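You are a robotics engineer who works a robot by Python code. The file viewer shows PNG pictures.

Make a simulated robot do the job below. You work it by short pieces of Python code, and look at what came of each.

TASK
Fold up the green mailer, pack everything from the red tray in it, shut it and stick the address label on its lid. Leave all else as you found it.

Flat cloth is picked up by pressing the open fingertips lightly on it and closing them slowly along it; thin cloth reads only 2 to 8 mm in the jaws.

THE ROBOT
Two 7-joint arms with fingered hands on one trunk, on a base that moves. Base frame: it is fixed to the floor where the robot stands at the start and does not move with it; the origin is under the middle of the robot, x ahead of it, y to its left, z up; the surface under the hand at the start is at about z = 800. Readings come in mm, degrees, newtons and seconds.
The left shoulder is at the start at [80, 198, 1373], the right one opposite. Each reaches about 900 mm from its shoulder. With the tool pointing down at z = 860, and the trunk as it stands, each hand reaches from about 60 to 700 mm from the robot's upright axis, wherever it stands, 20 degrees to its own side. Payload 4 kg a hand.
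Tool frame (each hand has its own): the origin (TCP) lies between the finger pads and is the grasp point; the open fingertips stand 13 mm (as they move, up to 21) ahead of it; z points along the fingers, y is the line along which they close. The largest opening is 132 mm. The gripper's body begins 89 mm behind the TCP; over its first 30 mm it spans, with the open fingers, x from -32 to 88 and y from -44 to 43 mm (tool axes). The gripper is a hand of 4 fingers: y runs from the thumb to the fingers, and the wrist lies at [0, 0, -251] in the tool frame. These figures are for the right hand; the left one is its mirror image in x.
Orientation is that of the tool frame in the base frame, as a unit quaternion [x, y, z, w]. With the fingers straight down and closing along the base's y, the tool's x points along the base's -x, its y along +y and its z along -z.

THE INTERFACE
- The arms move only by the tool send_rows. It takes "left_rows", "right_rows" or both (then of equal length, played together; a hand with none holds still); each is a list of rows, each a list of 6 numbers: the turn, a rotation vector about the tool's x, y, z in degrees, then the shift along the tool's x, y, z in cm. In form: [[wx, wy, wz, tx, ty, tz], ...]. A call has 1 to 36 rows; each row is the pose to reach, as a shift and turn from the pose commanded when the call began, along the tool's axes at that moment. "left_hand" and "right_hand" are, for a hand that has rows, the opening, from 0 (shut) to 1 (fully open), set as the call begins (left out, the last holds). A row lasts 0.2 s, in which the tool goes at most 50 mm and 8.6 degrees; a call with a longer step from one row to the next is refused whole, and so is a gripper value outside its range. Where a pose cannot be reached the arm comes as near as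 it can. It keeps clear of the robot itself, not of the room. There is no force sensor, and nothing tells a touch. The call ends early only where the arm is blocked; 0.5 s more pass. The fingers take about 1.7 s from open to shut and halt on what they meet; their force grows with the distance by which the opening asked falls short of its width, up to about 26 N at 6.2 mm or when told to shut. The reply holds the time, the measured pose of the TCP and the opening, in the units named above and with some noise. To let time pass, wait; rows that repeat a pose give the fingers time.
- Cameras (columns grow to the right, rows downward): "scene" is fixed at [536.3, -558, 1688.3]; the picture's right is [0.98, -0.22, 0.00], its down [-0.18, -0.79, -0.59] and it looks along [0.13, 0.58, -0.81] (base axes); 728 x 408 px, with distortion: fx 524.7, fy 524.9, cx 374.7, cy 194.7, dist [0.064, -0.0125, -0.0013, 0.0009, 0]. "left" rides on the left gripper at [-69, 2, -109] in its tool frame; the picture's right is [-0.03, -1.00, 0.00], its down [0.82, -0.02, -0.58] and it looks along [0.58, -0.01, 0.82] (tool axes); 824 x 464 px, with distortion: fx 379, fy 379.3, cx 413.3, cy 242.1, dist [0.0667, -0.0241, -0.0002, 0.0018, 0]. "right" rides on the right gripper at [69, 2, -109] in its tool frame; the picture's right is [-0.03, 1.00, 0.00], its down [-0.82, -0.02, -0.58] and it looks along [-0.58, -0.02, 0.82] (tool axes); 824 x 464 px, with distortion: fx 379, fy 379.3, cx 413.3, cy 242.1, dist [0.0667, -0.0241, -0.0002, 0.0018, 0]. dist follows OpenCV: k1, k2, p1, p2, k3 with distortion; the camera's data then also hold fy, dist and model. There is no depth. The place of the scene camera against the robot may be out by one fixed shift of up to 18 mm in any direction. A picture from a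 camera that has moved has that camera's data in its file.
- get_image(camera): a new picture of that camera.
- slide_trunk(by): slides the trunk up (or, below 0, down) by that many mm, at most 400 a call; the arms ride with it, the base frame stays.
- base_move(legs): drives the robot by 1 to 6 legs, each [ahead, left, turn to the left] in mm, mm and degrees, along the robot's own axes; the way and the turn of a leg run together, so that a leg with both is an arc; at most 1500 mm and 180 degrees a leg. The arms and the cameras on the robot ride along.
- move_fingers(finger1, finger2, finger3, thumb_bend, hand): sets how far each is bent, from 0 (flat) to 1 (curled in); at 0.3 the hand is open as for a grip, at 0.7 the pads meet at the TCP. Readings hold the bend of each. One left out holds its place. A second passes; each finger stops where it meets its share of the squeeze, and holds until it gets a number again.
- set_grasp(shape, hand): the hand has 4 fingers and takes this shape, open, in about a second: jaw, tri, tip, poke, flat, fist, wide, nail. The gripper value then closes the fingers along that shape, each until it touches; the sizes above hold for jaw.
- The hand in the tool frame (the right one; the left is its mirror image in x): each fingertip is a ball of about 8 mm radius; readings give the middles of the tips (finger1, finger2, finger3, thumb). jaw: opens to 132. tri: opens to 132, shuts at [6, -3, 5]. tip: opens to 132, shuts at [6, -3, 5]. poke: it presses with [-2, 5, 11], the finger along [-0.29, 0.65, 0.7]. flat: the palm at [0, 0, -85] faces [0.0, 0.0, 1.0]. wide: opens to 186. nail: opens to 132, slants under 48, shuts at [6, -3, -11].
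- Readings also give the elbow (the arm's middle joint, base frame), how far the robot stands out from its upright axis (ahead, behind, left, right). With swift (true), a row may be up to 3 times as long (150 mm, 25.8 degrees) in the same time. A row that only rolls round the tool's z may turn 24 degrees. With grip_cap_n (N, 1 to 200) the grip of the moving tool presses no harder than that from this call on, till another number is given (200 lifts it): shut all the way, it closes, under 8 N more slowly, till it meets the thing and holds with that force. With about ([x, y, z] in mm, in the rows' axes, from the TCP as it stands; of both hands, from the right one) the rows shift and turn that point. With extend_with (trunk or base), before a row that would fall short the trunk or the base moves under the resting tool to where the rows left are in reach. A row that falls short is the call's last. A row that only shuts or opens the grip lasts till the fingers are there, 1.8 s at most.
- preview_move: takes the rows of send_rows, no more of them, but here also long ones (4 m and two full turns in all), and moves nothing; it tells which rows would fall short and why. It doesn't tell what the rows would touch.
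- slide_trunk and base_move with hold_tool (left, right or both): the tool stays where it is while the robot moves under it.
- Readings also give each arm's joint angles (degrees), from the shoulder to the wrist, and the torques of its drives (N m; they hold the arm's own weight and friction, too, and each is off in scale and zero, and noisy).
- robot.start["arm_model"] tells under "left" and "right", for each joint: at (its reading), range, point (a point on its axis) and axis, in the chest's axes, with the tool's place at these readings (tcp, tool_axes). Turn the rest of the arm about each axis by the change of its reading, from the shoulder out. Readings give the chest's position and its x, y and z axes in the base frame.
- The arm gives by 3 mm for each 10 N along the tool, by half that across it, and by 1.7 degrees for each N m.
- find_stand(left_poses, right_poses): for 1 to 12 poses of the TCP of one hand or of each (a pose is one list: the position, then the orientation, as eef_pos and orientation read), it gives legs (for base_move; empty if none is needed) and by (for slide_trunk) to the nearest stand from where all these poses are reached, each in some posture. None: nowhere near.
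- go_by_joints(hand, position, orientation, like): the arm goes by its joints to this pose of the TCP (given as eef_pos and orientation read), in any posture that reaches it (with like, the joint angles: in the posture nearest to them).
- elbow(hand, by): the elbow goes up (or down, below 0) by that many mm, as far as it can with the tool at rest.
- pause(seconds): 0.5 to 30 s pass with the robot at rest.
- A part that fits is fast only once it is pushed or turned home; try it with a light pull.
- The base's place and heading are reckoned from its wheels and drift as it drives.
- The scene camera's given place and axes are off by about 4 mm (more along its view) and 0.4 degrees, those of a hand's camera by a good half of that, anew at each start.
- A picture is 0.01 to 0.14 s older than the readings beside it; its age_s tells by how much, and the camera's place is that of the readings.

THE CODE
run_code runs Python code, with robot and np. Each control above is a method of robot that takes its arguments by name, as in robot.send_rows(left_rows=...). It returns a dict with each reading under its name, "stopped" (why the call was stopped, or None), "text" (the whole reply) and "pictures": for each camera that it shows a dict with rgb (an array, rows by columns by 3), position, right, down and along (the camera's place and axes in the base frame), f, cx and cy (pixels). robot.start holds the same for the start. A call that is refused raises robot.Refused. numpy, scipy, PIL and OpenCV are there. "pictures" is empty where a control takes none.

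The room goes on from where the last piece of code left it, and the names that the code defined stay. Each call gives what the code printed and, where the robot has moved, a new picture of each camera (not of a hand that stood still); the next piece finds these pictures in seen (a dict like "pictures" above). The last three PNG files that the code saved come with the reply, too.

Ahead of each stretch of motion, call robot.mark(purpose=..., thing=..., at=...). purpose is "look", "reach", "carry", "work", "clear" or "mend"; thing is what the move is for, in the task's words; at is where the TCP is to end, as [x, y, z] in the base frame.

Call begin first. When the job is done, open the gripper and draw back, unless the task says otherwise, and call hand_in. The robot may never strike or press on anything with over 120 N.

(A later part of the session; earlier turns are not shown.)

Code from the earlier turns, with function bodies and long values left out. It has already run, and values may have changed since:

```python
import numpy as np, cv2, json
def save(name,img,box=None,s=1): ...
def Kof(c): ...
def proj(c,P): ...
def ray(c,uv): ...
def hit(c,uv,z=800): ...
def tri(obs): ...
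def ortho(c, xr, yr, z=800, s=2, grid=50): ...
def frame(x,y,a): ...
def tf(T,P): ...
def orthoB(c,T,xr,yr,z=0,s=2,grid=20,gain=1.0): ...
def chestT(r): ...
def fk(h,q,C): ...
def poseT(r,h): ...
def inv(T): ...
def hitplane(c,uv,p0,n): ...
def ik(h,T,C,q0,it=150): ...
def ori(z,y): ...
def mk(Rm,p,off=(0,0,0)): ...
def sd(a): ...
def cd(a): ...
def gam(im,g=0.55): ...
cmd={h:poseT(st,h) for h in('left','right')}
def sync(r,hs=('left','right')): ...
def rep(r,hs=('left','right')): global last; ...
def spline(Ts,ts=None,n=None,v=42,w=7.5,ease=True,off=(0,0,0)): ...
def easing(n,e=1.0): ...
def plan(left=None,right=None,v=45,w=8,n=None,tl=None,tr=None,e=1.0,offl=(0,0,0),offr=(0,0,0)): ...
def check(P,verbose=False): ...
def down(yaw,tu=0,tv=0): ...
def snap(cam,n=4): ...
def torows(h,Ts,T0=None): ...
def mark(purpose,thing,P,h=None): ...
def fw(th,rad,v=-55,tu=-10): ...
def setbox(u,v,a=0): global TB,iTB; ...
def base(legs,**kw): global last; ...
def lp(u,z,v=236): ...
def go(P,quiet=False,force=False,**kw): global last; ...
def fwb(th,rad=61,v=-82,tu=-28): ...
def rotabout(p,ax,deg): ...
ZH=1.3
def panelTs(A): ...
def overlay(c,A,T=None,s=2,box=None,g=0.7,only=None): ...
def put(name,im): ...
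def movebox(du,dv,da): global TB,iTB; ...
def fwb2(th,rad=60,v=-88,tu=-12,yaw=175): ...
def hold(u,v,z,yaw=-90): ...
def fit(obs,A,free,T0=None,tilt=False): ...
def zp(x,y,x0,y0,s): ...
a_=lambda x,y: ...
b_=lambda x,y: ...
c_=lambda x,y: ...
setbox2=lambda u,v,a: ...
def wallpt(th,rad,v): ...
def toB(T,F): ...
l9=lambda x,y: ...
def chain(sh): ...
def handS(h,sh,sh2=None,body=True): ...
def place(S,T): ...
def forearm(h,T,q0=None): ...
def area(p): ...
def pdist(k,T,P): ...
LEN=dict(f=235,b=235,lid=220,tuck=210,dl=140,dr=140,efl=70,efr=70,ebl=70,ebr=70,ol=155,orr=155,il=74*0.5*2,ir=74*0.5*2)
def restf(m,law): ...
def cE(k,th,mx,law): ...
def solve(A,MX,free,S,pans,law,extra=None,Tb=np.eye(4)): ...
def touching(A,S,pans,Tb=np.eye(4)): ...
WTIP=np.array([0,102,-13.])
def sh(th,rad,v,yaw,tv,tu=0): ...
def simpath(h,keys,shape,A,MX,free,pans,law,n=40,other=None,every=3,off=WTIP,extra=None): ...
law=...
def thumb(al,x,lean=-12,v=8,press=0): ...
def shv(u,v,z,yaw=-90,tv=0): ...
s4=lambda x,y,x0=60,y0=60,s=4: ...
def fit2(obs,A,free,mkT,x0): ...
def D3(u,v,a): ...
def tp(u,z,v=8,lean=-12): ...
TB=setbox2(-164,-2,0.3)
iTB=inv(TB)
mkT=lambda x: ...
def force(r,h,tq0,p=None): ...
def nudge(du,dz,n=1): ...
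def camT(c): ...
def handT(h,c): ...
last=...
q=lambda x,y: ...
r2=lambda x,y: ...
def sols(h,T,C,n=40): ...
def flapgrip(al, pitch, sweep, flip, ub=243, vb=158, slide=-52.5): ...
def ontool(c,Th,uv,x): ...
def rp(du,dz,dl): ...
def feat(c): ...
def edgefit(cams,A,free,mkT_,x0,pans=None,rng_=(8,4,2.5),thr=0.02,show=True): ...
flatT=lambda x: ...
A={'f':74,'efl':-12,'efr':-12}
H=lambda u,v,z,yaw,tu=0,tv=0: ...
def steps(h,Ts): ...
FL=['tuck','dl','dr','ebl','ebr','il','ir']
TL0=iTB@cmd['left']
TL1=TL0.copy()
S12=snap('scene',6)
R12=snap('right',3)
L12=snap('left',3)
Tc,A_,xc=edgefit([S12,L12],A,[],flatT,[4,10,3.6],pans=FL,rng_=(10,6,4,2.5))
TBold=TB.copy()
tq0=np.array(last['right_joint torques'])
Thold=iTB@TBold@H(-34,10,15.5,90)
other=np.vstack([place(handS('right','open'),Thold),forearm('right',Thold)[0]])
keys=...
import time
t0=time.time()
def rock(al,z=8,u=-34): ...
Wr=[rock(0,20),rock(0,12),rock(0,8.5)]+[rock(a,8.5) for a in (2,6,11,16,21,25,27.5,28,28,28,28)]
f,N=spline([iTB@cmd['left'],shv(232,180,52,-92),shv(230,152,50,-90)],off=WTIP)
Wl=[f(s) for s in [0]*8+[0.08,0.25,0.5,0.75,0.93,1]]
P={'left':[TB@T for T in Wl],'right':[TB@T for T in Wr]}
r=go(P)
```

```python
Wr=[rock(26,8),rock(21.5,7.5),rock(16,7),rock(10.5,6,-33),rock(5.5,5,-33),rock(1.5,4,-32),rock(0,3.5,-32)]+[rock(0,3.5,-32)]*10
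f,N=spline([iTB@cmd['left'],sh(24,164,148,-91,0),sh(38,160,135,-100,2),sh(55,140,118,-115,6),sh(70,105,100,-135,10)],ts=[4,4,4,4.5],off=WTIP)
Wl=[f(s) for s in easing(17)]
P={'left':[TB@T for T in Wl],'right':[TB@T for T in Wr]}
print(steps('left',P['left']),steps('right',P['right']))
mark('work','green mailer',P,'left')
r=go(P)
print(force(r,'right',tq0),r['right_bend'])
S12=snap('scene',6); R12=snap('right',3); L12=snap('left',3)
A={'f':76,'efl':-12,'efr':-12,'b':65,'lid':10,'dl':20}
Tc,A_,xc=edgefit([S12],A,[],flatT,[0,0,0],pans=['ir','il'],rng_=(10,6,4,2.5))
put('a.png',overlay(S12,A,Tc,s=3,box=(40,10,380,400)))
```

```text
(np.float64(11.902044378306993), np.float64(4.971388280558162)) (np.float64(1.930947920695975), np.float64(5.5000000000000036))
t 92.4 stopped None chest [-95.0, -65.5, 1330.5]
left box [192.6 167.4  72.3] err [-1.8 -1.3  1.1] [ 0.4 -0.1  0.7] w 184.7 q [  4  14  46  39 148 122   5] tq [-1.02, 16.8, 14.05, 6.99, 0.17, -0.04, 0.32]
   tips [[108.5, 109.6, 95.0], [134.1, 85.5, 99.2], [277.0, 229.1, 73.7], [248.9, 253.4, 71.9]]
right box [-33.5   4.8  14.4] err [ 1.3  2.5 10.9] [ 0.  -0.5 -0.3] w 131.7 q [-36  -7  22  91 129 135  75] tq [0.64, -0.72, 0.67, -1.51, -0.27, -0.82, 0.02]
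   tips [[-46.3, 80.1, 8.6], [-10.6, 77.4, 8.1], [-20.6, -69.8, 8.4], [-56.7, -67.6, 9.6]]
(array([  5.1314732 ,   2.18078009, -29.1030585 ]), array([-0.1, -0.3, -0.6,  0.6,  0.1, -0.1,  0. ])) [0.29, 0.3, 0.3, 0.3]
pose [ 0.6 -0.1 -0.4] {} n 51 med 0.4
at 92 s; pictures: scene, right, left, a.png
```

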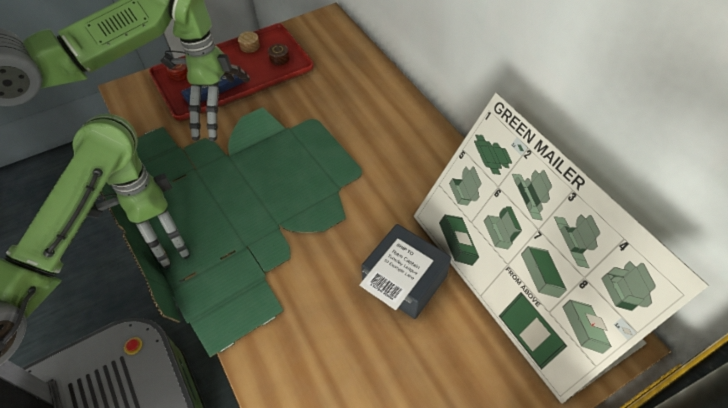

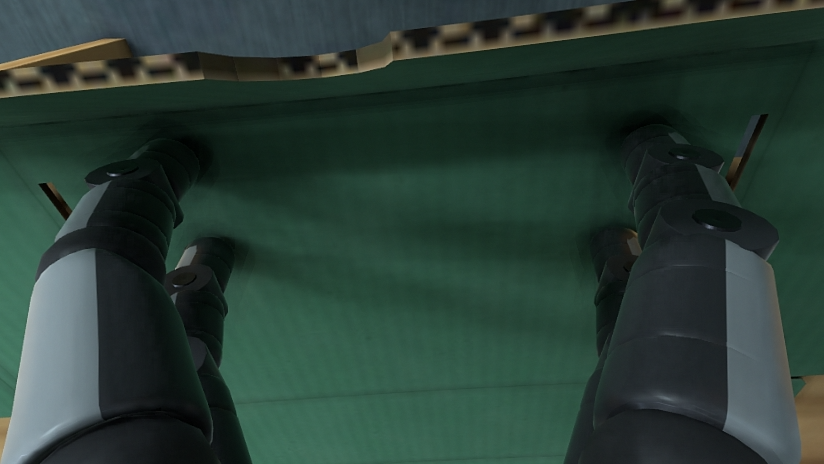

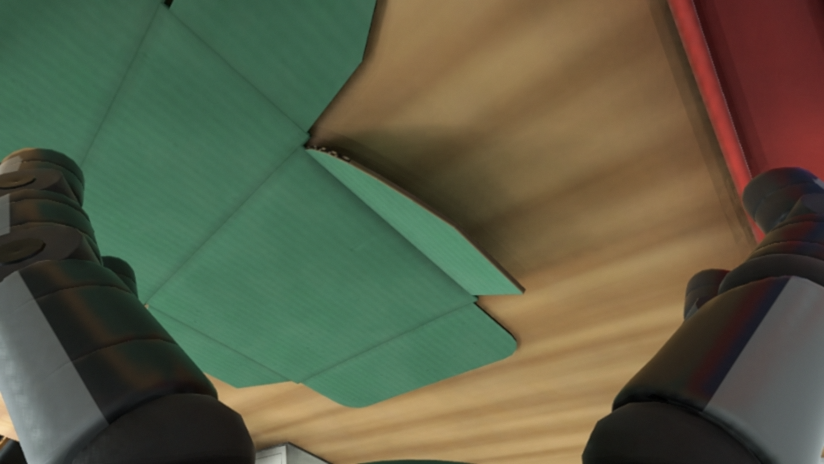

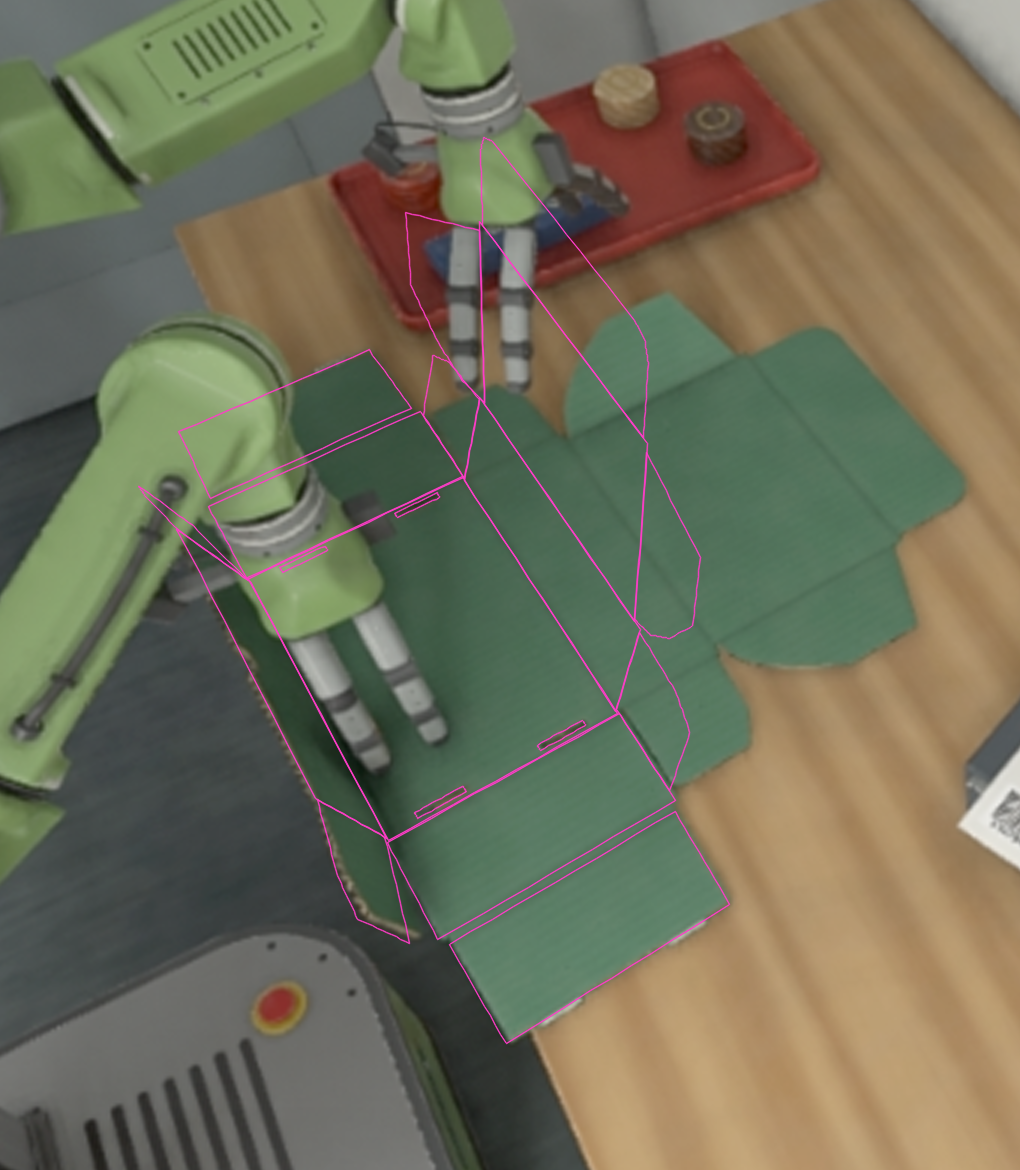

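```python
Tc,A_,xc=edgefit([S12,L12],{'f':76,'dl':40},['dl'],flatT,[0,0,0],pans=FL,rng_=(8,5,3,2))
print(LEN)
def Mload(th): return np.tanh(th/12)*(0.8+0.2*th/144)   # N mm per mm of crease
_g=np.arange(0,200,0.25); _E=np.r_[0,np.cumsum(Mload(_g[1:]-0.125))*np.radians(0.25)]
def cE(k,th,mx,law):
    sc=0.5 if k in('il','ir') else 1; th=th*sc; mx=max(mx*sc,0.5); L=(2*148 if sc<1 else LEN[k])
    r0=0.5*mx if mx>8 else 0; K=Mload(mx)/(mx-r0)
    if th>mx: e=0.5*K*(mx-r0)**2*np.pi/180+np.interp(th,_g,_E)-np.interp(mx,_g,_E)
    else:
        d=r0-th; dl=0.9/K
        e=(0.5*K*d*d if d<dl else 0.5*K*dl*dl+0.9*(d-dl))*np.pi/180
    return L*e
def restf(m,law): return 0.5*m if m>8 else 0
corner=lambda al: iTB@TBold@rotabout([-34,0,0],[0,-1,0],al)@inv(TBold)@TB
def simseq(seq,A,MX,free,pans,shape='wide',every=1):
    q=None;qr=None; S0_=handS('left',shape); SR=handS('right','open')
    for i,(T,al) in enumerate(seq):
        fa,q,e=forearm('left',T,q); Tb=corner(al); Th=Tb@Thold; fr,qr,er=forearm('right',Th,qr)
        S=np.vstack([place(S0_,T),fa,place(SR,Th),fr])
        A,MX=solve(A,MX,free,S,pans,law,None,Tb)
        if i%every==0 or i==len(seq)-1: print(i,round(al),tf(T,WTIP).round(),{k:int(round(A[k])) for k in free},touching(A,S,pans,Tb),'ik %.0f %.0f'%(e,er),'zmin %.0f'%(place(S0_,T)[:,2]-S0_[:,3]).min())
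    return A,MX
AL=42
k_in=[shv(168,190,88,-95,14),shv(168,70,88,-95,14)]
f,N=spline(k_in,off=WTIP); seq=[(f(s),AL) for s in np.linspace(0,1,7)]
seq+=[(k_in[-1],a) for a in np.linspace(AL,0,11)[1:]]
keys=[k_in[-1],sh(68,100,70,-120,15),sh(85,68,70,-148,16),sh(105,58,65,-158,16),sh(138,58,60,-160,16)]
f,N=spline(keys,off=WTIP,v=20,w=8); seq+=[(f(s),0) for s in np.linspace(0,1,25)[1:]]
t0=time.time()
As,MX=simseq(seq,{'b':0,'dl':40},{'dl':80},['b','lid','tuck','dl','ebl'],['b','lid','tuck','dl','dr','ebl'],every=1)
print(time.time()-t0)
```

```text
pose [ 0.6  0.5 -0.3] {'dl': 39.1} n 228 med 0.49
{'f': 235, 'b': 235, 'lid': 220, 'tuck': 210, 'dl': 140, 'dr': 140, 'efl': 70, 'efr': 70, 'ebl': 70, 'ebr': 70, 'ol': 155, 'orr': 155, 'il': 74.0, 'ir': 74.0}
0 42 [168. 190.  88.] {'b': -3, 'lid': -1, 'tuck': 0, 'dl': 40, 'ebl': 0}  ik 0 0 zmin 30
1 42 [168. 170.  88.] {'b': -3, 'lid': -1, 'tuck': 0, 'dl': 40, 'ebl': 0}  ik 0 0 zmin 30
2 42 [168. 150.  88.] {'b': -3, 'lid': -1, 'tuck': 0, 'dl': 40, 'ebl': 0}  ik 0 0 zmin 30
3 42 [168. 130.  88.] {'b': -3, 'lid': -1, 'tuck': 0, 'dl': 40, 'ebl': 0}  ik 0 0 zmin 30
4 42 [168. 110.  88.] {'b': -3, 'lid': -1, 'tuck': 0, 'dl': 40, 'ebl': 0}  ik 0 0 zmin 30
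5 42 [168.  90.  88.] {'b': -3, 'lid': -1, 'tuck': 0, 'dl': 40, 'ebl': 0}  ik 0 0 zmin 30
6 42 [168.  70.  88.] {'b': -2, 'lid': -1, 'tuck': 0, 'dl': 44, 'ebl': 0} dl:84(0.3N) ik 0 0 zmin 30
7 38 [168.  70.  88.] {'b': -1, 'lid': 0, 'tuck': 0, 'dl': 49, 'ebl': 0} dl:76(0.5N) ik 0 0 zmin 30
8 34 [168.  70.  88.] {'b': 4, 'lid': 1, 'tuck': 0, 'dl': 49, 'ebl': 0} lid:18(0.4N) dl:76(0.9N) ik 0 0 zmin 30
9 29 [168.  70.  88.] {'b': 12, 'lid': 3, 'tuck': 0, 'dl': 47, 'ebl': 0} lid:18(0.7N) dl:18(1.1N) ik 0 0 zmin 30
10 25 [168.  70.  88.] {'b': 19, 'lid': 4, 'tuck': 0, 'dl': 45, 'ebl': 0} lid:18(0.9N) dl:18(1.1N) ik 0 0 zmin 30
11 21 [168.  70.  88.] {'b': 27, 'lid': 5, 'tuck': 0, 'dl': 42, 'ebl': 0} lid:18(1.0N) dl:18(1.1N) ik 0 0 zmin 30
12 17 [168.  70.  88.] {'b': 34, 'lid': 5, 'tuck': 0, 'dl': 40, 'ebl': 0} lid:18(1.0N) dl:18(1.0N) ik 0 0 zmin 30
13 13 [168.  70.  88.] {'b': 41, 'lid': 5, 'tuck': 0, 'dl': 40, 'ebl': 0} lid:18(1.0N) dl:18(1.0N) ik 0 0 zmin 30
14 8 [168.  70.  88.] {'b': 47, 'lid': 6, 'tuck': 0, 'dl': 40, 'ebl': 0} lid:18(1.0N) dl:18(1.0N) ik 0 0 zmin 30
15 4 [168.  70.  88.] {'b': 53, 'lid': 7, 'tuck': 0, 'dl': 40, 'ebl': 0} lid:18(0.9N) dl:18(0.9N) ik 0 0 zmin 30
16 0 [168.  70.  88.] {'b': 58, 'lid': 7, 'tuck': 0, 'dl': 40, 'ebl': 0} lid:18(0.9N) dl:18(0.9N) ik 0 0 zmin 30
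17 0 [161.  70.  89.] {'b': 60, 'lid': 7, 'tuck': 0, 'dl': 40, 'ebl': 0} lid:19(0.9N) dl:19(0.9N) ik 0 0 zmin 31
18 0 [155.  70.  89.] {'b': 62, 'lid': 7, 'tuck': 0, 'dl': 40, 'ebl': 0} lid:19(0.9N) dl:19(0.9N) ik 0 0 zmin 31
19 0 [149.  70.  90.] {'b': 64, 'lid': 7, 'tuck': 0, 'dl': 40, 'ebl': 0} lid:19(0.9N) dl:19(0.9N) ik 0 0 zmin 31
20 0 [143.  70.  90.] {'b': 66, 'lid': 6, 'tuck': 0, 'dl': 40, 'ebl': 0} lid:19(1.1N) dl:19(0.7N) ik 0 0 zmin 32
21 0 [138.  70.  90.] {'b': 68, 'lid': 5, 'tuck': 0, 'dl': 40, 'ebl': 0} lid:23(2.1N) ik 0 0 zmin 32
22 0 [132.  70.  90.] {'b': 71, 'lid': 4, 'tuck': 0, 'dl': 40, 'ebl': 0} lid:23(2.2N) ik 0 0 zmin 33
23 0 [128.  70.  90.] {'b': 73, 'lid': 3, 'tuck': 0, 'dl': 40, 'ebl': 0} lid:27(2.4N) ik 0 0 zmin 34
24 0 [123.  70.  90.] {'b': 76, 'lid': 3, 'tuck': 0, 'dl': 40, 'ebl': 0} lid:27(2.4N) ik 0 0 zmin 34
25 0 [119.  70.  90.] {'b': 78, 'lid': 2, 'tuck': 0, 'dl': 40, 'ebl': 0} lid:27(2.5N) ik 0 0 zmin 35
26 0 [116.  70.  88.] {'b': 79, 'lid': 2, 'tuck': 0, 'dl': 40, 'ebl': 0} lid:27(2.6N) ik 0 0 zmin 34
27 0 [113.  70.  86.] {'b': 81, 'lid': 1, 'tuck': 0, 'dl': 40, 'ebl': 0} lid:27(2.7N) ik 0 0 zmin 33
28 0 [110.  70.  83.] {'b': 82, 'lid': 1, 'tuck': 0, 'dl': 40, 'ebl': 0} lid:27(2.8N) ik 0 0 zmin 32
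29 0 [107.  70.  80.] {'b': 84, 'lid': 0, 'tuck': 0, 'dl': 40, 'ebl': 0} b:27(1.3N) lid:27(1.6N) ik 0 0 zmin 30
30 0 [103.  70.  76.] {'b': 85, 'lid': 0, 'tuck': 0, 'dl': 40, 'ebl': 0} b:27(2.4N) lid:27(0.7N) ik 0 0 zmin 29
31 0 [100.  70.  73.] {'b': 87, 'lid': 0, 'tuck': 0, 'dl': 40, 'ebl': 0} b:27(3.2N) ik 0 0 zmin 28
32 0 [96. 70. 70.] {'b': 90, 'lid': 0, 'tuck': 0, 'dl': 40, 'ebl': 0} b:27(3.4N) ik 0 0 zmin 27
33 0 [91. 70. 67.] {'b': 93, 'lid': 0, 'tuck': 0, 'dl': 40, 'ebl': 0} b:27(3.5N) ik 0 0 zmin 26
34 0 [84. 68. 65.] {'b': 99, 'lid': 0, 'tuck': 0, 'dl': 40, 'ebl': 0} b:27(3.6N) ik 0 0 zmin 27
35 0 [77. 66. 62.] {'b': 105, 'lid': -4, 'tuck': -1, 'dl': 40, 'ebl': 0} b:27(5.3N) tuck:187(0.3N) ik 0 0 zmin 27
36 0 [70. 65. 59.] {'b': 112, 'lid': -13, 'tuck': -3, 'dl': 40, 'ebl': 0} b:27(8.2N) tuck:187(0.8N) ik 0 0 zmin 26
37 0 [63. 63. 56.] {'b': 112, 'lid': -12, 'tuck': -3, 'dl': 40, 'ebl': 0} b:27(76.8N) tuck:187(0.8N) ik 0 0 zmin 24
38 0 [56. 62. 54.] {'b': 112, 'lid': -12, 'tuck': -3, 'dl': 40, 'ebl': 0} b:25(121.1N) tuck:187(0.8N) ik 0 0 zmin 21
39 0 [48. 61. 51.] {'b': 111, 'lid': -12, 'tuck': -3, 'dl': 40, 'ebl': 0} b:23(178.2N) lid:22(1.6N) tuck:187(0.8N) ik 0 0 zmin 19
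40 0 [41. 60. 48.] {'b': 113, 'lid': -14, 'tuck': -4, 'dl': 40, 'ebl': 0} b:11(196.9N) lid:21(22.4N) tuck:187(0.9N) ik 0 0 zmin 16
23.250486850738525
at 92 s; pictures: none, as the robot has not moved
```

```python
al=[0,0,0,0,0.5,3,8,14,21,28,34,39,42,43,43,43,43,43]
zz=[4.5,5.5,6]+[6]*15
Wr=[rock(a,z,-32.5) for a,z in zip(al,zz)]
f,N=spline([iTB@cmd['left'],shv(150,170,102,-105,11),shv(168,188,102,-95,11)],ts=[4,3],off=WTIP)
Wl=[f(s) for s in easing(7)]
f,N=spline([Wl[-1],shv(168,72,96,-95,13)],off=WTIP)
Wl+=[Wl[-1]]*4+[f(s) for s in easing(7,1.5)]
P={'left':[TB@T for T in Wl],'right':[TB@T for T in Wr]}
print(steps('left',P['left']),steps('right',P['right']))
mark('mend','green mailer',P,'left')
r=go(P)
print(force(r,'right',tq0),r['right_bend'])
S13=snap('scene',6)
rockT=lambda x:corner_T(x)
def corner_T(x): return TB@corner(x[3])@D3(*x[:3])
Tc,A_,xc=edgefit([S13],{'f':76,'dl':42},['b'],corner_T,[0,0,0,43],pans=['tuck','dr','ebr','ir','il'],rng_=(8,5,3,2))
put('a.png',overlay(S13,A_,Tc,s=3,box=(40,10,380,400)))
```

```text
(np.float64(36.420491888376226), np.float64(10.5777333895427)) (np.float64(1.1180339887498982), np.float64(7.000000000000001))
Traceback (most recent call last):
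  File "code67", line 12, in <module>
    r=go(P)
  File "code21", line 15, in go
    r=robot.send_rows(**a,**(kw if i==0 else {}))
Refused: row 2 steps farther than a row can; nothing moved
at 92 s; pictures: scene
```

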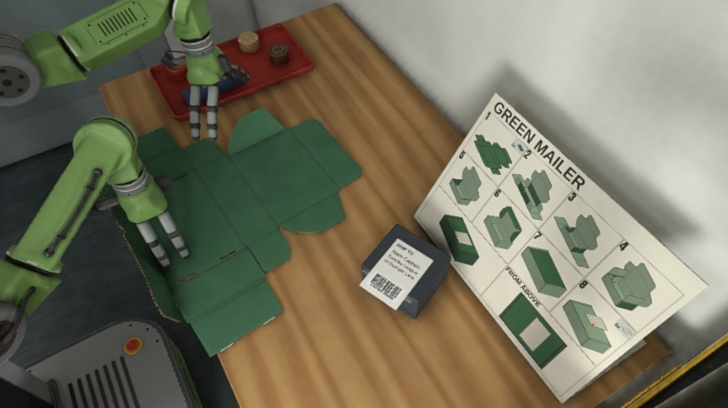

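```python
f,N=spline([iTB@cmd['left'],shv(150,172,102,-113,11),shv(168,188,102,-95,11)],ts=[4,4],off=WTIP)
Wl=[f(s) for s in easing(9)]
f,N=spline([Wl[-1],shv(168,72,96,-95,13)],off=WTIP)
Wl+=[Wl[-1]]*2+[f(s) for s in easing(7,1.5)]
P={'left':[TB@T for T in Wl],'right':[TB@T for T in Wr]}
print(steps('left',P['left']),steps('right',P['right']))
mark('mend','green mailer',P,'left')
r=go(P)
print(force(r,'right',tq0),r['right_bend'])
S13=snap('scene',6)
def corner_T(x): return TB@corner(x[3])@D3(*x[:3])
Tc,A_,xc=edgefit([S13],{'f':76,'dl':42},['b'],corner_T,[0,0,0,43],pans=['tuck','dr','ebr','ir','il'],rng_=(8,5,3,2))
put('a.png',overlay(S13,A_,Tc,s=3,box=(40,10,380,400)))
```

```text
(np.float64(29.989651550360236), np.float64(5.958387855037526)) (np.float64(1.1180339887498982), np.float64(7.000000000000001))
t 96.4 stopped None chest [-94.8, -65.3, 1330.9]
left box [173.9 168.2  61.5] err [-3.   0.1  1. ] [ 0.2 -0.2  0.3] w 184.7 q [  6  10  43  46 150 123  43] tq [-0.53, 15.32, 13.56, 6.82, 0.32, 0.06, 0.29]
   tips [[147.8, 73.2, 96.6], [183.1, 70.8, 97.3], [200.4, 268.7, 50.2], [163.3, 270.0, 52.2]]
right box [-43.9   6.8  10.2] err [-4.1  4.   4.8] [ 0.1 -0.2 -0.2] w 131.2 q [-62 -22   9 108 115  89 129] tq [2.44, -0.39, 2.4, 0.83, -0.17, 0.34, 0.05]
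   tips [[-47.9, 81.1, -5.6], [-22.4, 79.8, 19.2], [-31.8, -68.6, 19.1], [-58.9, -66.3, -5.8]]
(array([  7.8968597 ,  -5.8612722 , -13.84639188]), array([-1.2, -2.9, -2.5,  0.7, -0.3, -1.1,  0.1])) [0.3, 0.3, 0.3, 0.3]
pose [ 0.8  1.9 -0.2 43.1] {'b': -1.9} n 127 med 0.27
at 96 s; pictures: scene, right, left, a.png
```

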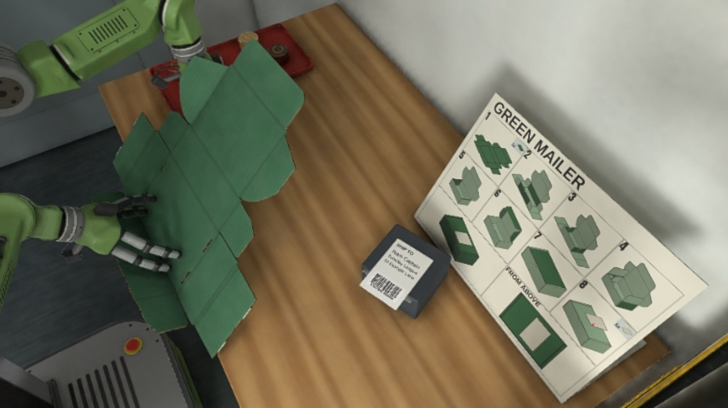

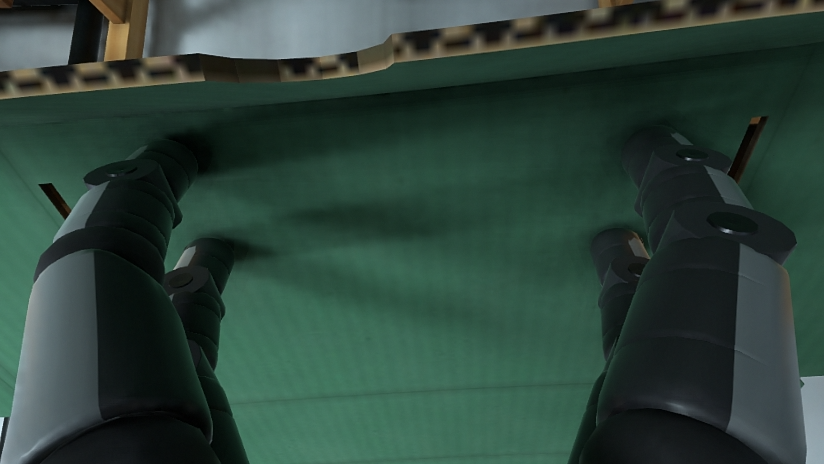

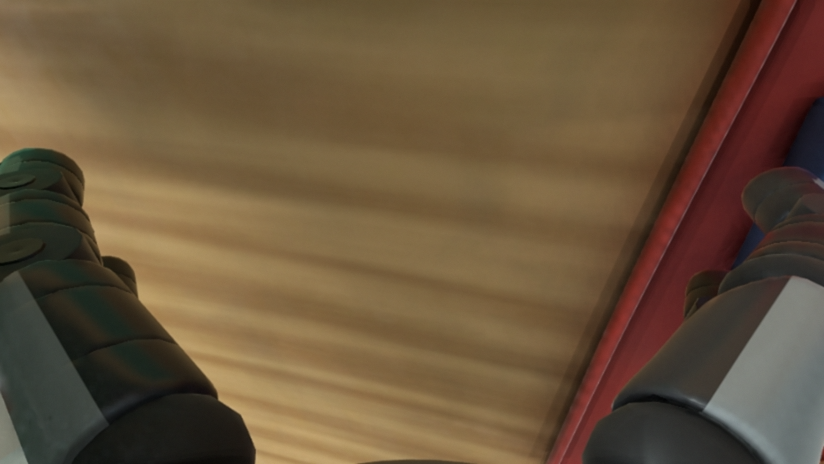

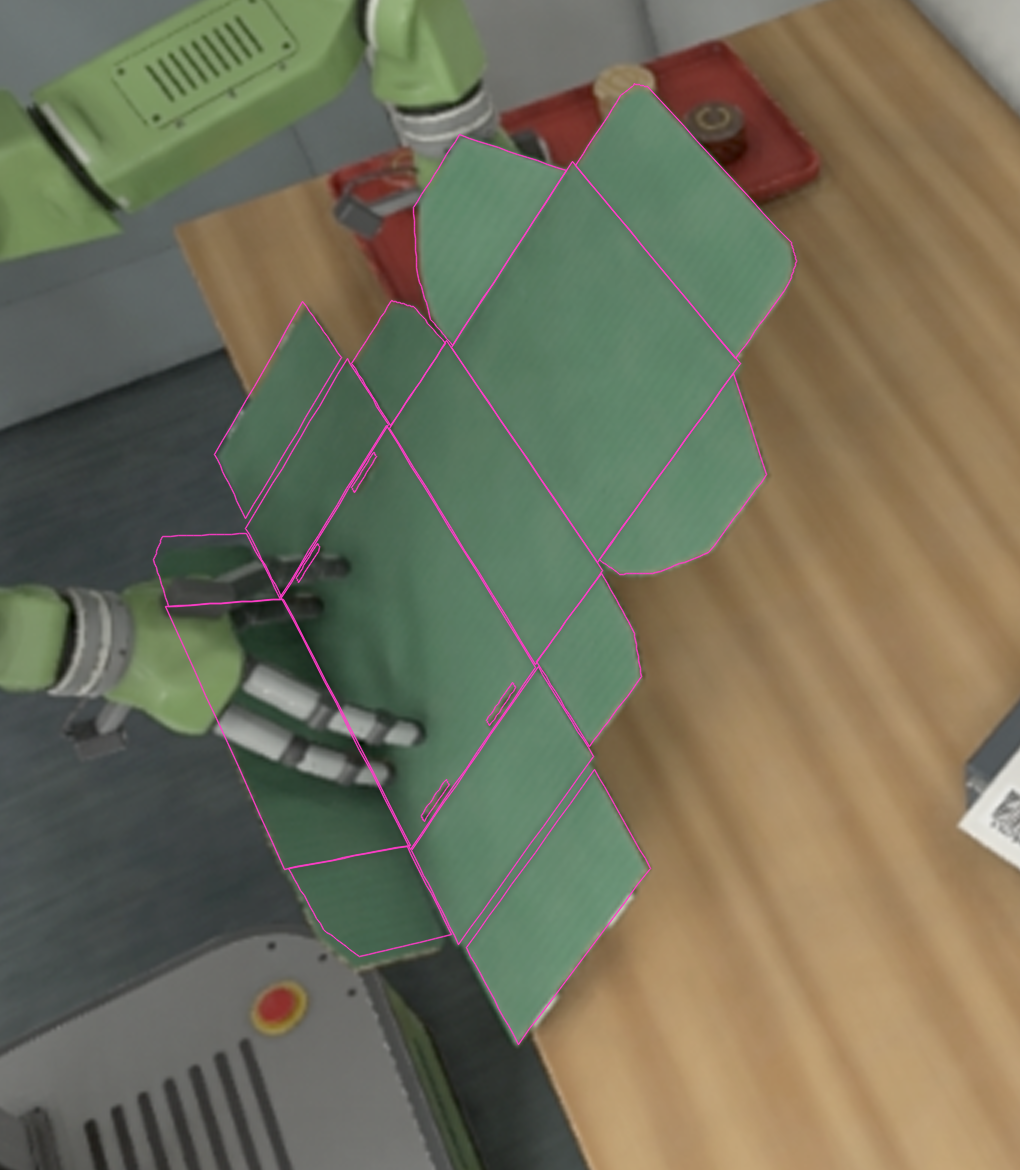

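```python
al=[41.5,37.5,32,26,20,14,8.5,3.5,0.5,0]+[0]*9
zz=[5.5,5,4.5,4,4,4,4,4,4,4]+[4]*9
Wr=[rock(a,z,-32) for a,z in zip(al,zz)]
f,N=spline([iTB@cmd['left'],sh(68,104,68,-120,15),sh(85,68,68,-148,16)],ts=[5,5],off=WTIP)
Wl=[iTB@cmd['left']]*8+[f(s) for s in easing(11,1.5)]
P={'left':[TB@T for T in Wl],'right':[TB@T for T in Wr]}
print(steps('left',P['left']),steps('right',P['right']))
mark('work','green mailer',P,'left')
r=go(P)
print(force(r,'right',tq0),r['right_bend'])
S13=snap('scene',6); R13=snap('right',3); L13=snap('left',3)
Tc,A_,xc=edgefit([S13],{'f':76,'dl':42,'b':88},['b','lid'],flatT,[0,0,0],pans=['tuck','dr','ebr','ir','il'],rng_=(14,8,5,3,2))
put('a.png',overlay(S13,A_,Tc,s=3,box=(40,10,380,400)))
```

```text
(np.float64(9.606319139330475), np.float64(6.255638000270373)) (np.float64(0.8491170202445262), np.float64(6.000000000000009))
t 100.7 stopped None chest [-95.6, -65.5, 1329.6]
left box [176.9 113.9  46.6] err [-2.5 -2.4  5.8] [-0.7  1.3  0.8] w 184.8 q [  1  12  41  41 158 117  -2] tq [-0.08, 11.72, 9.87, 4.6, -0.82, -1.18, -0.16]
   tips [[77.2, 77.4, 76.9], [101.6, 50.6, 80.8], [272.7, 155.8, 43.9], [250.5, 185.1, 38.1]]
right box [-34.4   4.5  13.8] err [0.4 2.1 9.8] [-0.  -0.7 -0.3] w 131.9 q [-36  -7  22  91 129 135  76] tq [1.12, -1.31, 0.2, -1.26, -0.31, -0.43, 0.05]
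   tips [[-47.1, 80.8, 8.7], [-11.2, 77.4, 9.1], [-21.2, -71.5, 7.9], [-57.2, -68.8, 7.9]]
(array([  2.5951399 ,  -0.19124997, -26.49973307]), array([ 0.2, -0.1, -0.8,  0.7,  0.1, -0.1,  0.1])) [0.29, 0.3, 0.3, 0.3]
pose [ 0.5 -0.1 -0.4] {'b': 102.8, 'lid': -14.3} n 67 med 0.52
at 101 s; pictures: scene, right, left, a.png
```

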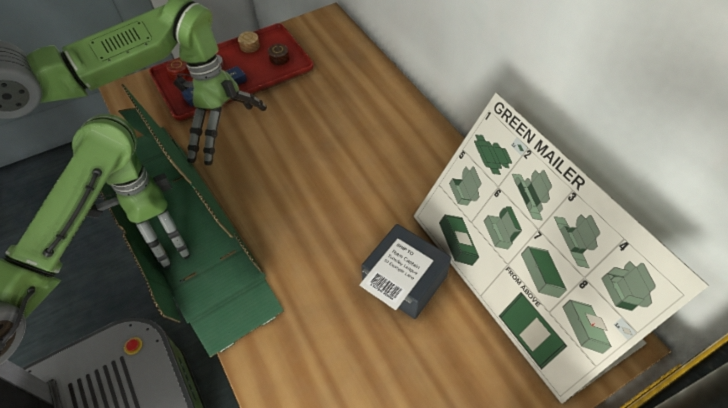

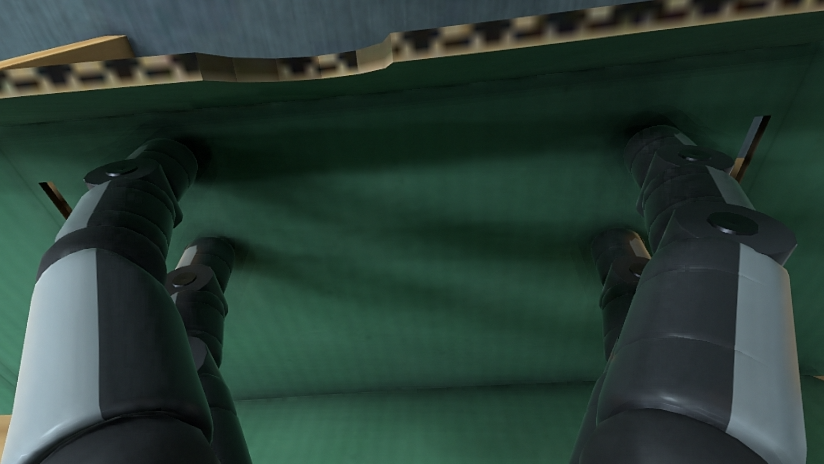

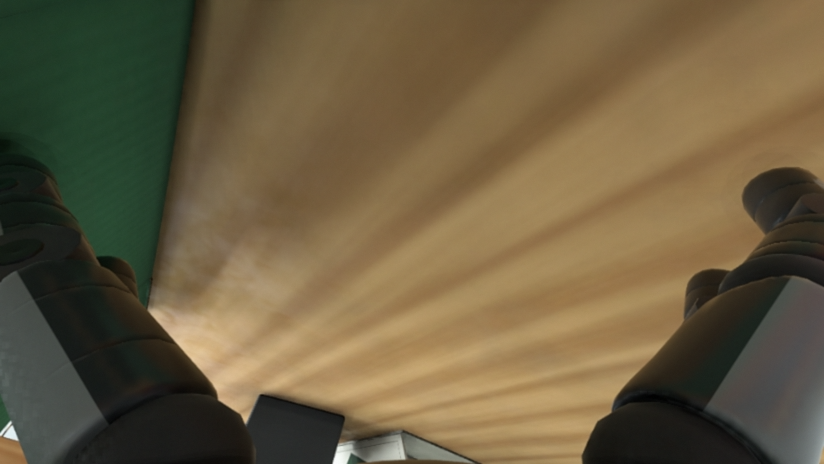

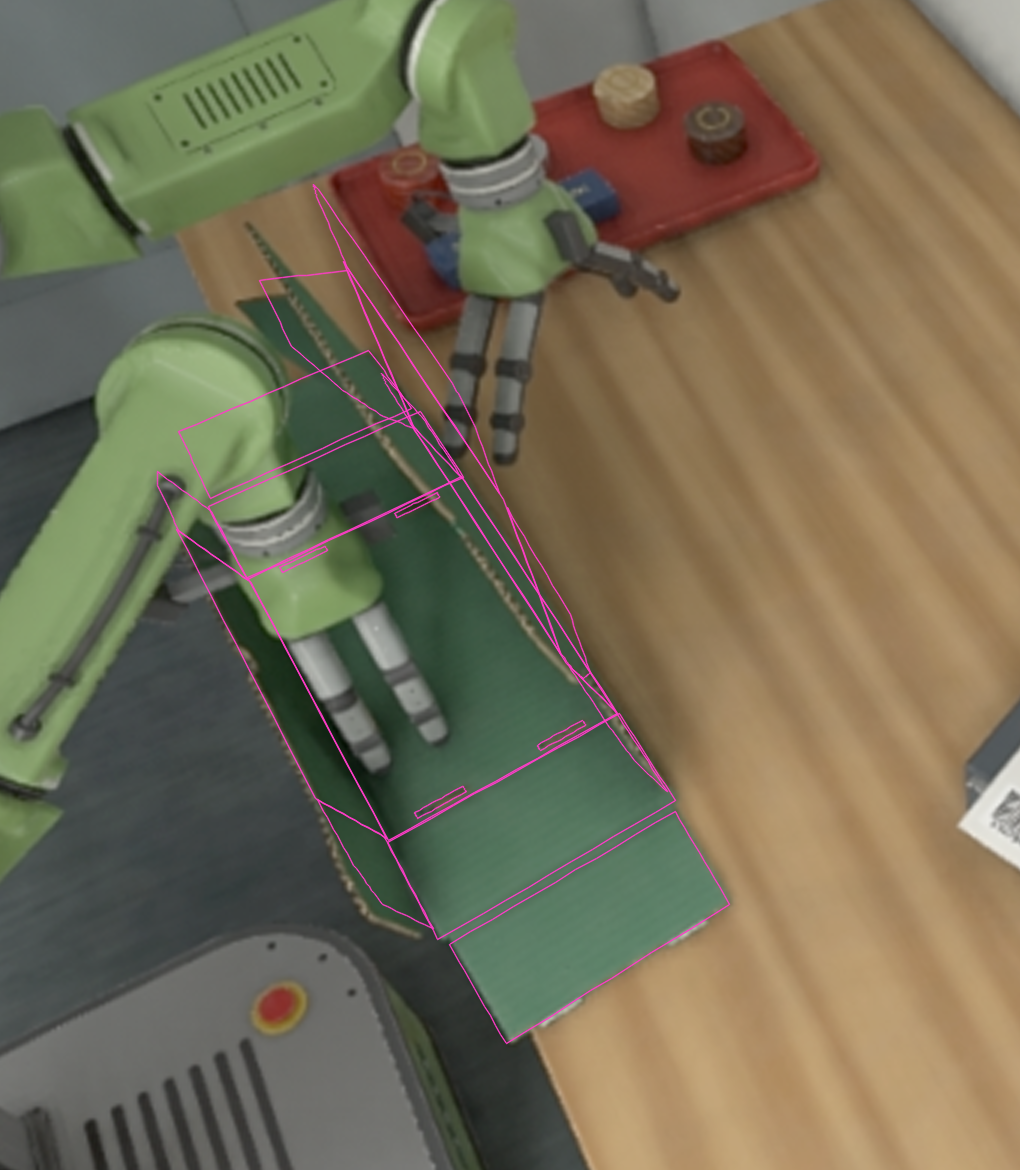

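```python
q3=lambda x,y:s4(x,y,40,10,3)
obs=[(S13,'tuck',(370,92),q3(249,224)),(S13,'tuck',(366,-100),q3(573,681)),(S13,'dl',(272,175),q3(236,301)),(S13,'ir',(71.5,-277),q3(729,904)),(S13,'ir',(-71.5,-277),q3(507,1043)),(S13,'il',(71.5,277),q3(369,351))]
Tc,A_,xc=fit2(obs,{'f':76,'dl':42,'b':92,'lid':5},['lid','dl'],flatT,[0,0,0])
for b in (86,90,94,98):
    Tc,A_,xc=fit2(obs,{'f':76,'dl':42,'b':b,'lid':5},['lid','dl'],flatT,[0,0,0])
put('a.png',cv2.resize(gam(S13['rgb'],0.6)[60:300,100:300],None,fx=5,fy=5,interpolation=cv2.INTER_CUBIC))
put('b.png',overlay(L13,{'f':76,'dl':42,'b':92,'lid':6},Tc,s=2))
tqL=np.array([-0.5,15.6,13.7,6.9,0.3,-0.05,0.3])
print(force(last,'left',tqL,tf(poseT(last,'left'),[-18,102,-13])),last['left_bend'],last['left_fingertips'])
```

```text
pose [ -1.9 -34.2   0.9] {'lid': 9.2, 'dl': 32.4} res [  6.9   8.7 -37.1 -52.2  10.1   7.1  10.3  11.8  10.1  14.8   2.4  12. ]
pose [ -2.2 -33.2   1. ] {'lid': 17.5, 'dl': 33.2} res [  6.5   9.5 -37.5 -51.9  11.8   7.6  10.1  11.3  10.   14.3   1.7  11.9]
pose [ -1.9 -33.9   1. ] {'lid': 11.9, 'dl': 32.7} res [  6.8   8.9 -37.3 -52.1  10.7   7.3  10.3  11.6  10.1  14.6   2.2  12. ]
pose [ -1.8 -34.4   0.9] {'lid': 6.4, 'dl': 32.1} res [  7.1   8.5 -37.  -52.3   9.6   7.   10.4  11.9  10.1  14.9   2.6  12. ]
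pose [ -1.7 -34.7   0.8] {'lid': 0.8, 'dl': 31.2} res [  7.5   8.2 -36.7 -52.5   8.7   6.8  10.4  12.1  10.1  15.    2.8  12.1]
(array([-1.4696199 ,  1.32156327, -8.6563533 ]), array([ 0.1,  0.3, -0.2, -0.1,  0.1, -0. , -0.1])) [0.0, 0.02, 0.02, 0.0] [[-18.2, 107.6, -16.7], [17.7, 101.8, -13.2], [18.1, -102.4, -11.2], [-18.9, -100.1, -13.6]]
at 101 s; pictures: a.png, b.png
```

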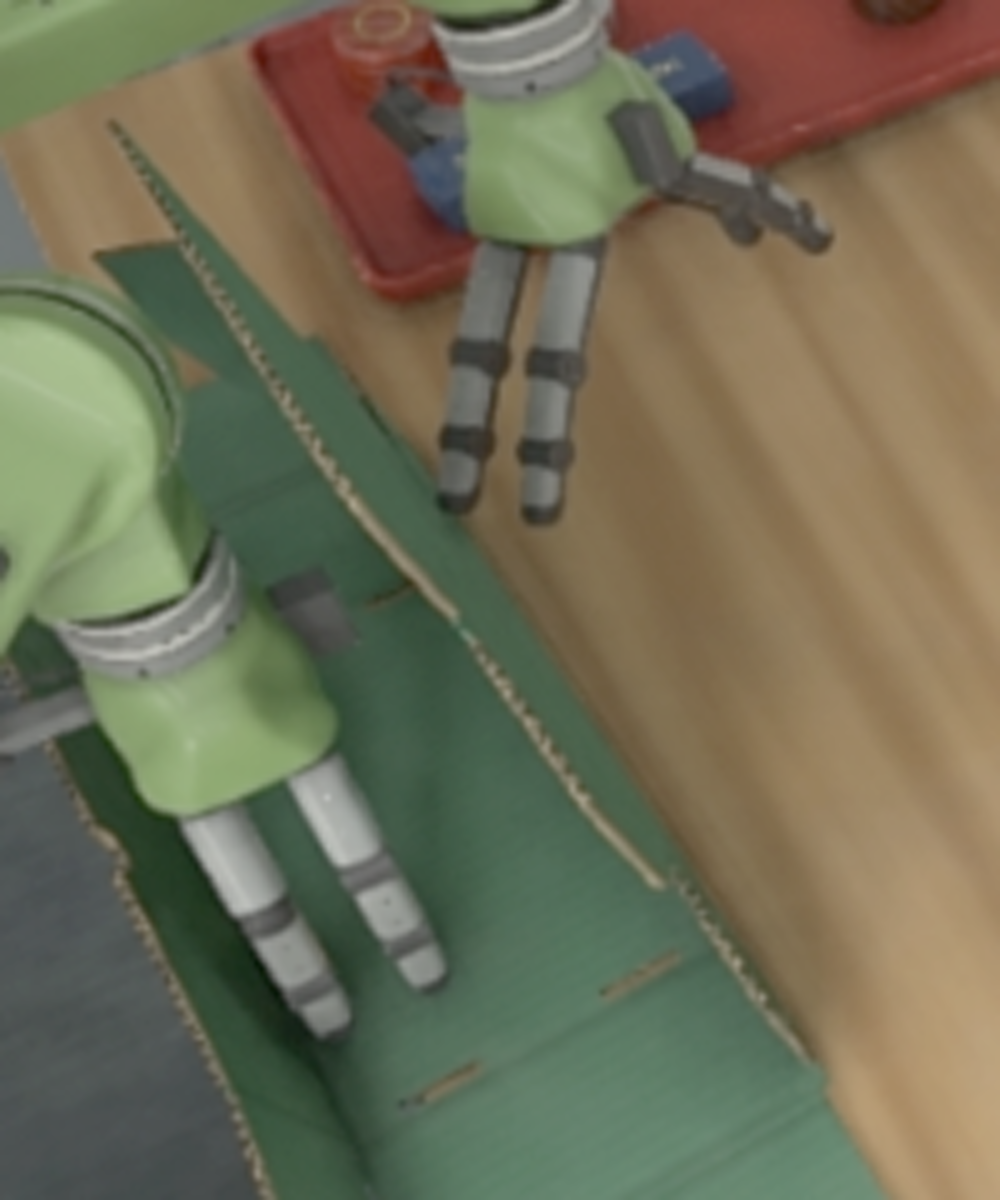

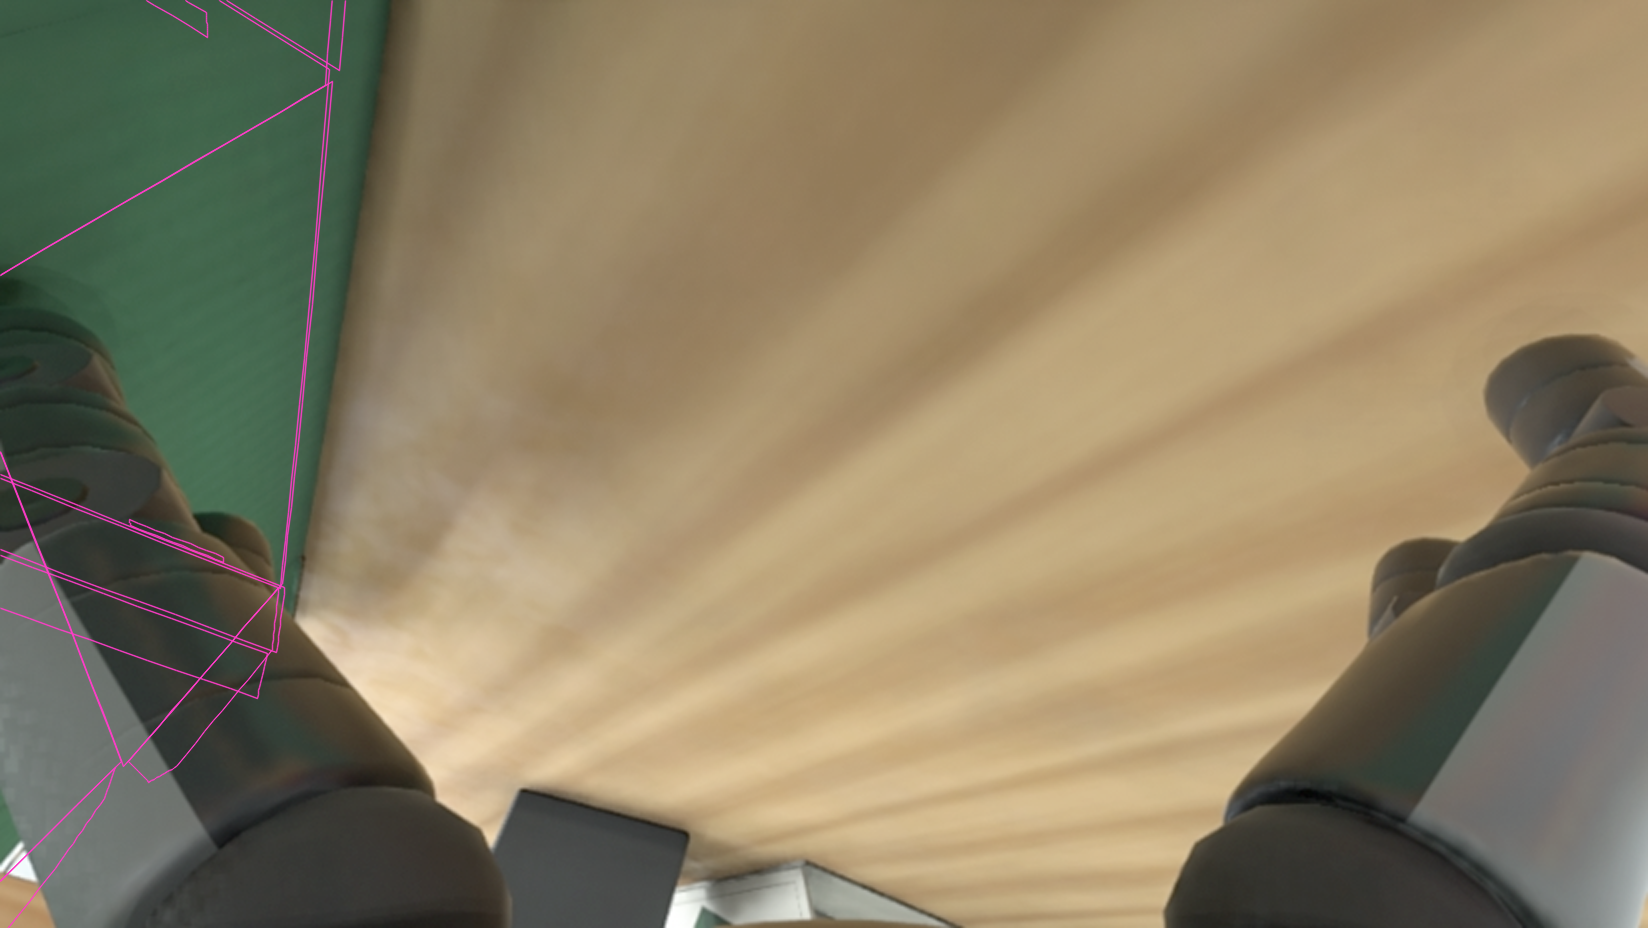

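```python
F1=np.array([-18,102,-13.])
print(tf(iTB@cmd['left'],F1))
def sh1(th,rad,v,yaw,tv): return mk(down(yaw,0,tv),[77+rad*cd(th)+10*sd(th),v,ZH+rad*sd(th)-10*cd(th)],F1)
P=plan(left=[sh1(100,73,79,-149,15),sh1(112,73,76,-150,14),sh1(128,71,74,-150,13),sh1(145,69,73,-150,13)],tl=[2,2.2,3,3.5],offl=F1,n=11)
print([tf(iTB@T,F1).round().tolist() for T in P['left']])
mark('work','green mailer',P,'left')
r=go(P)
print(force(r,'left',tqL,tf(poseT(r,'left'),F1)),r['left_bend'],force(r,'right',tq0))
S13=snap('scene',6); R13=snap('right',3); L13=snap('left',3)
Tc,A_,xc=edgefit([S13],{'f':76,'dl':42,'b':140,'lid':-45},[],flatT,[0,0,0],pans=['ir'],rng_=(8,5,3,2))
put('a.png',overlay(S13,A_,Tc,s=4,box=(80,40,320,380)))
```

```text
[83.34999073 82.67353072 63.96211482]
[[82.0, 82.0, 68.0], [77.0, 80.0, 74.0], [70.0, 78.0, 75.0], [62.0, 77.0, 73.0], [55.0, 75.0, 72.0], [48.0, 75.0, 68.0], [42.0, 74.0, 64.0], [37.0, 74.0, 60.0], [32.0, 73.0, 56.0], [28.0, 73.0, 51.0], [26.0, 73.0, 49.0]]
t 103.4 stopped None chest [-94.2, -63.4, 1331.5]
left box [129.5 106.   35.5] err [5.9 1.4 7.1] [-0.3  0.7 -0.2] w 184.8 q [ -2  -2  48  51 153 120  -3] tq [-4.63, 3.8, 6.79, 1.84, 1.56, 2.85, 0.29]
   tips [[35.1, 75.8, 53.2], [50.4, 44.8, 64.6], [227.4, 142.9, 37.0], [206.9, 173.5, 32.5]]
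(array([-18.55181898,  -5.50789512,  -5.56120007]), array([ 0.2, -1.3,  0.6,  0.1,  0. , -0. ,  0.2])) [0.03, 0.02, 0.02, 0.0] (array([  5.43505243,   1.05948692, -28.02194947]), array([ 0.2,  0.6, -0.4,  0.1,  0. ,  0.1,  0.1]))
pose [-2.   0.   0.3] {} n 35 med 0.53
at 103 s; pictures: scene, left, a.png
```

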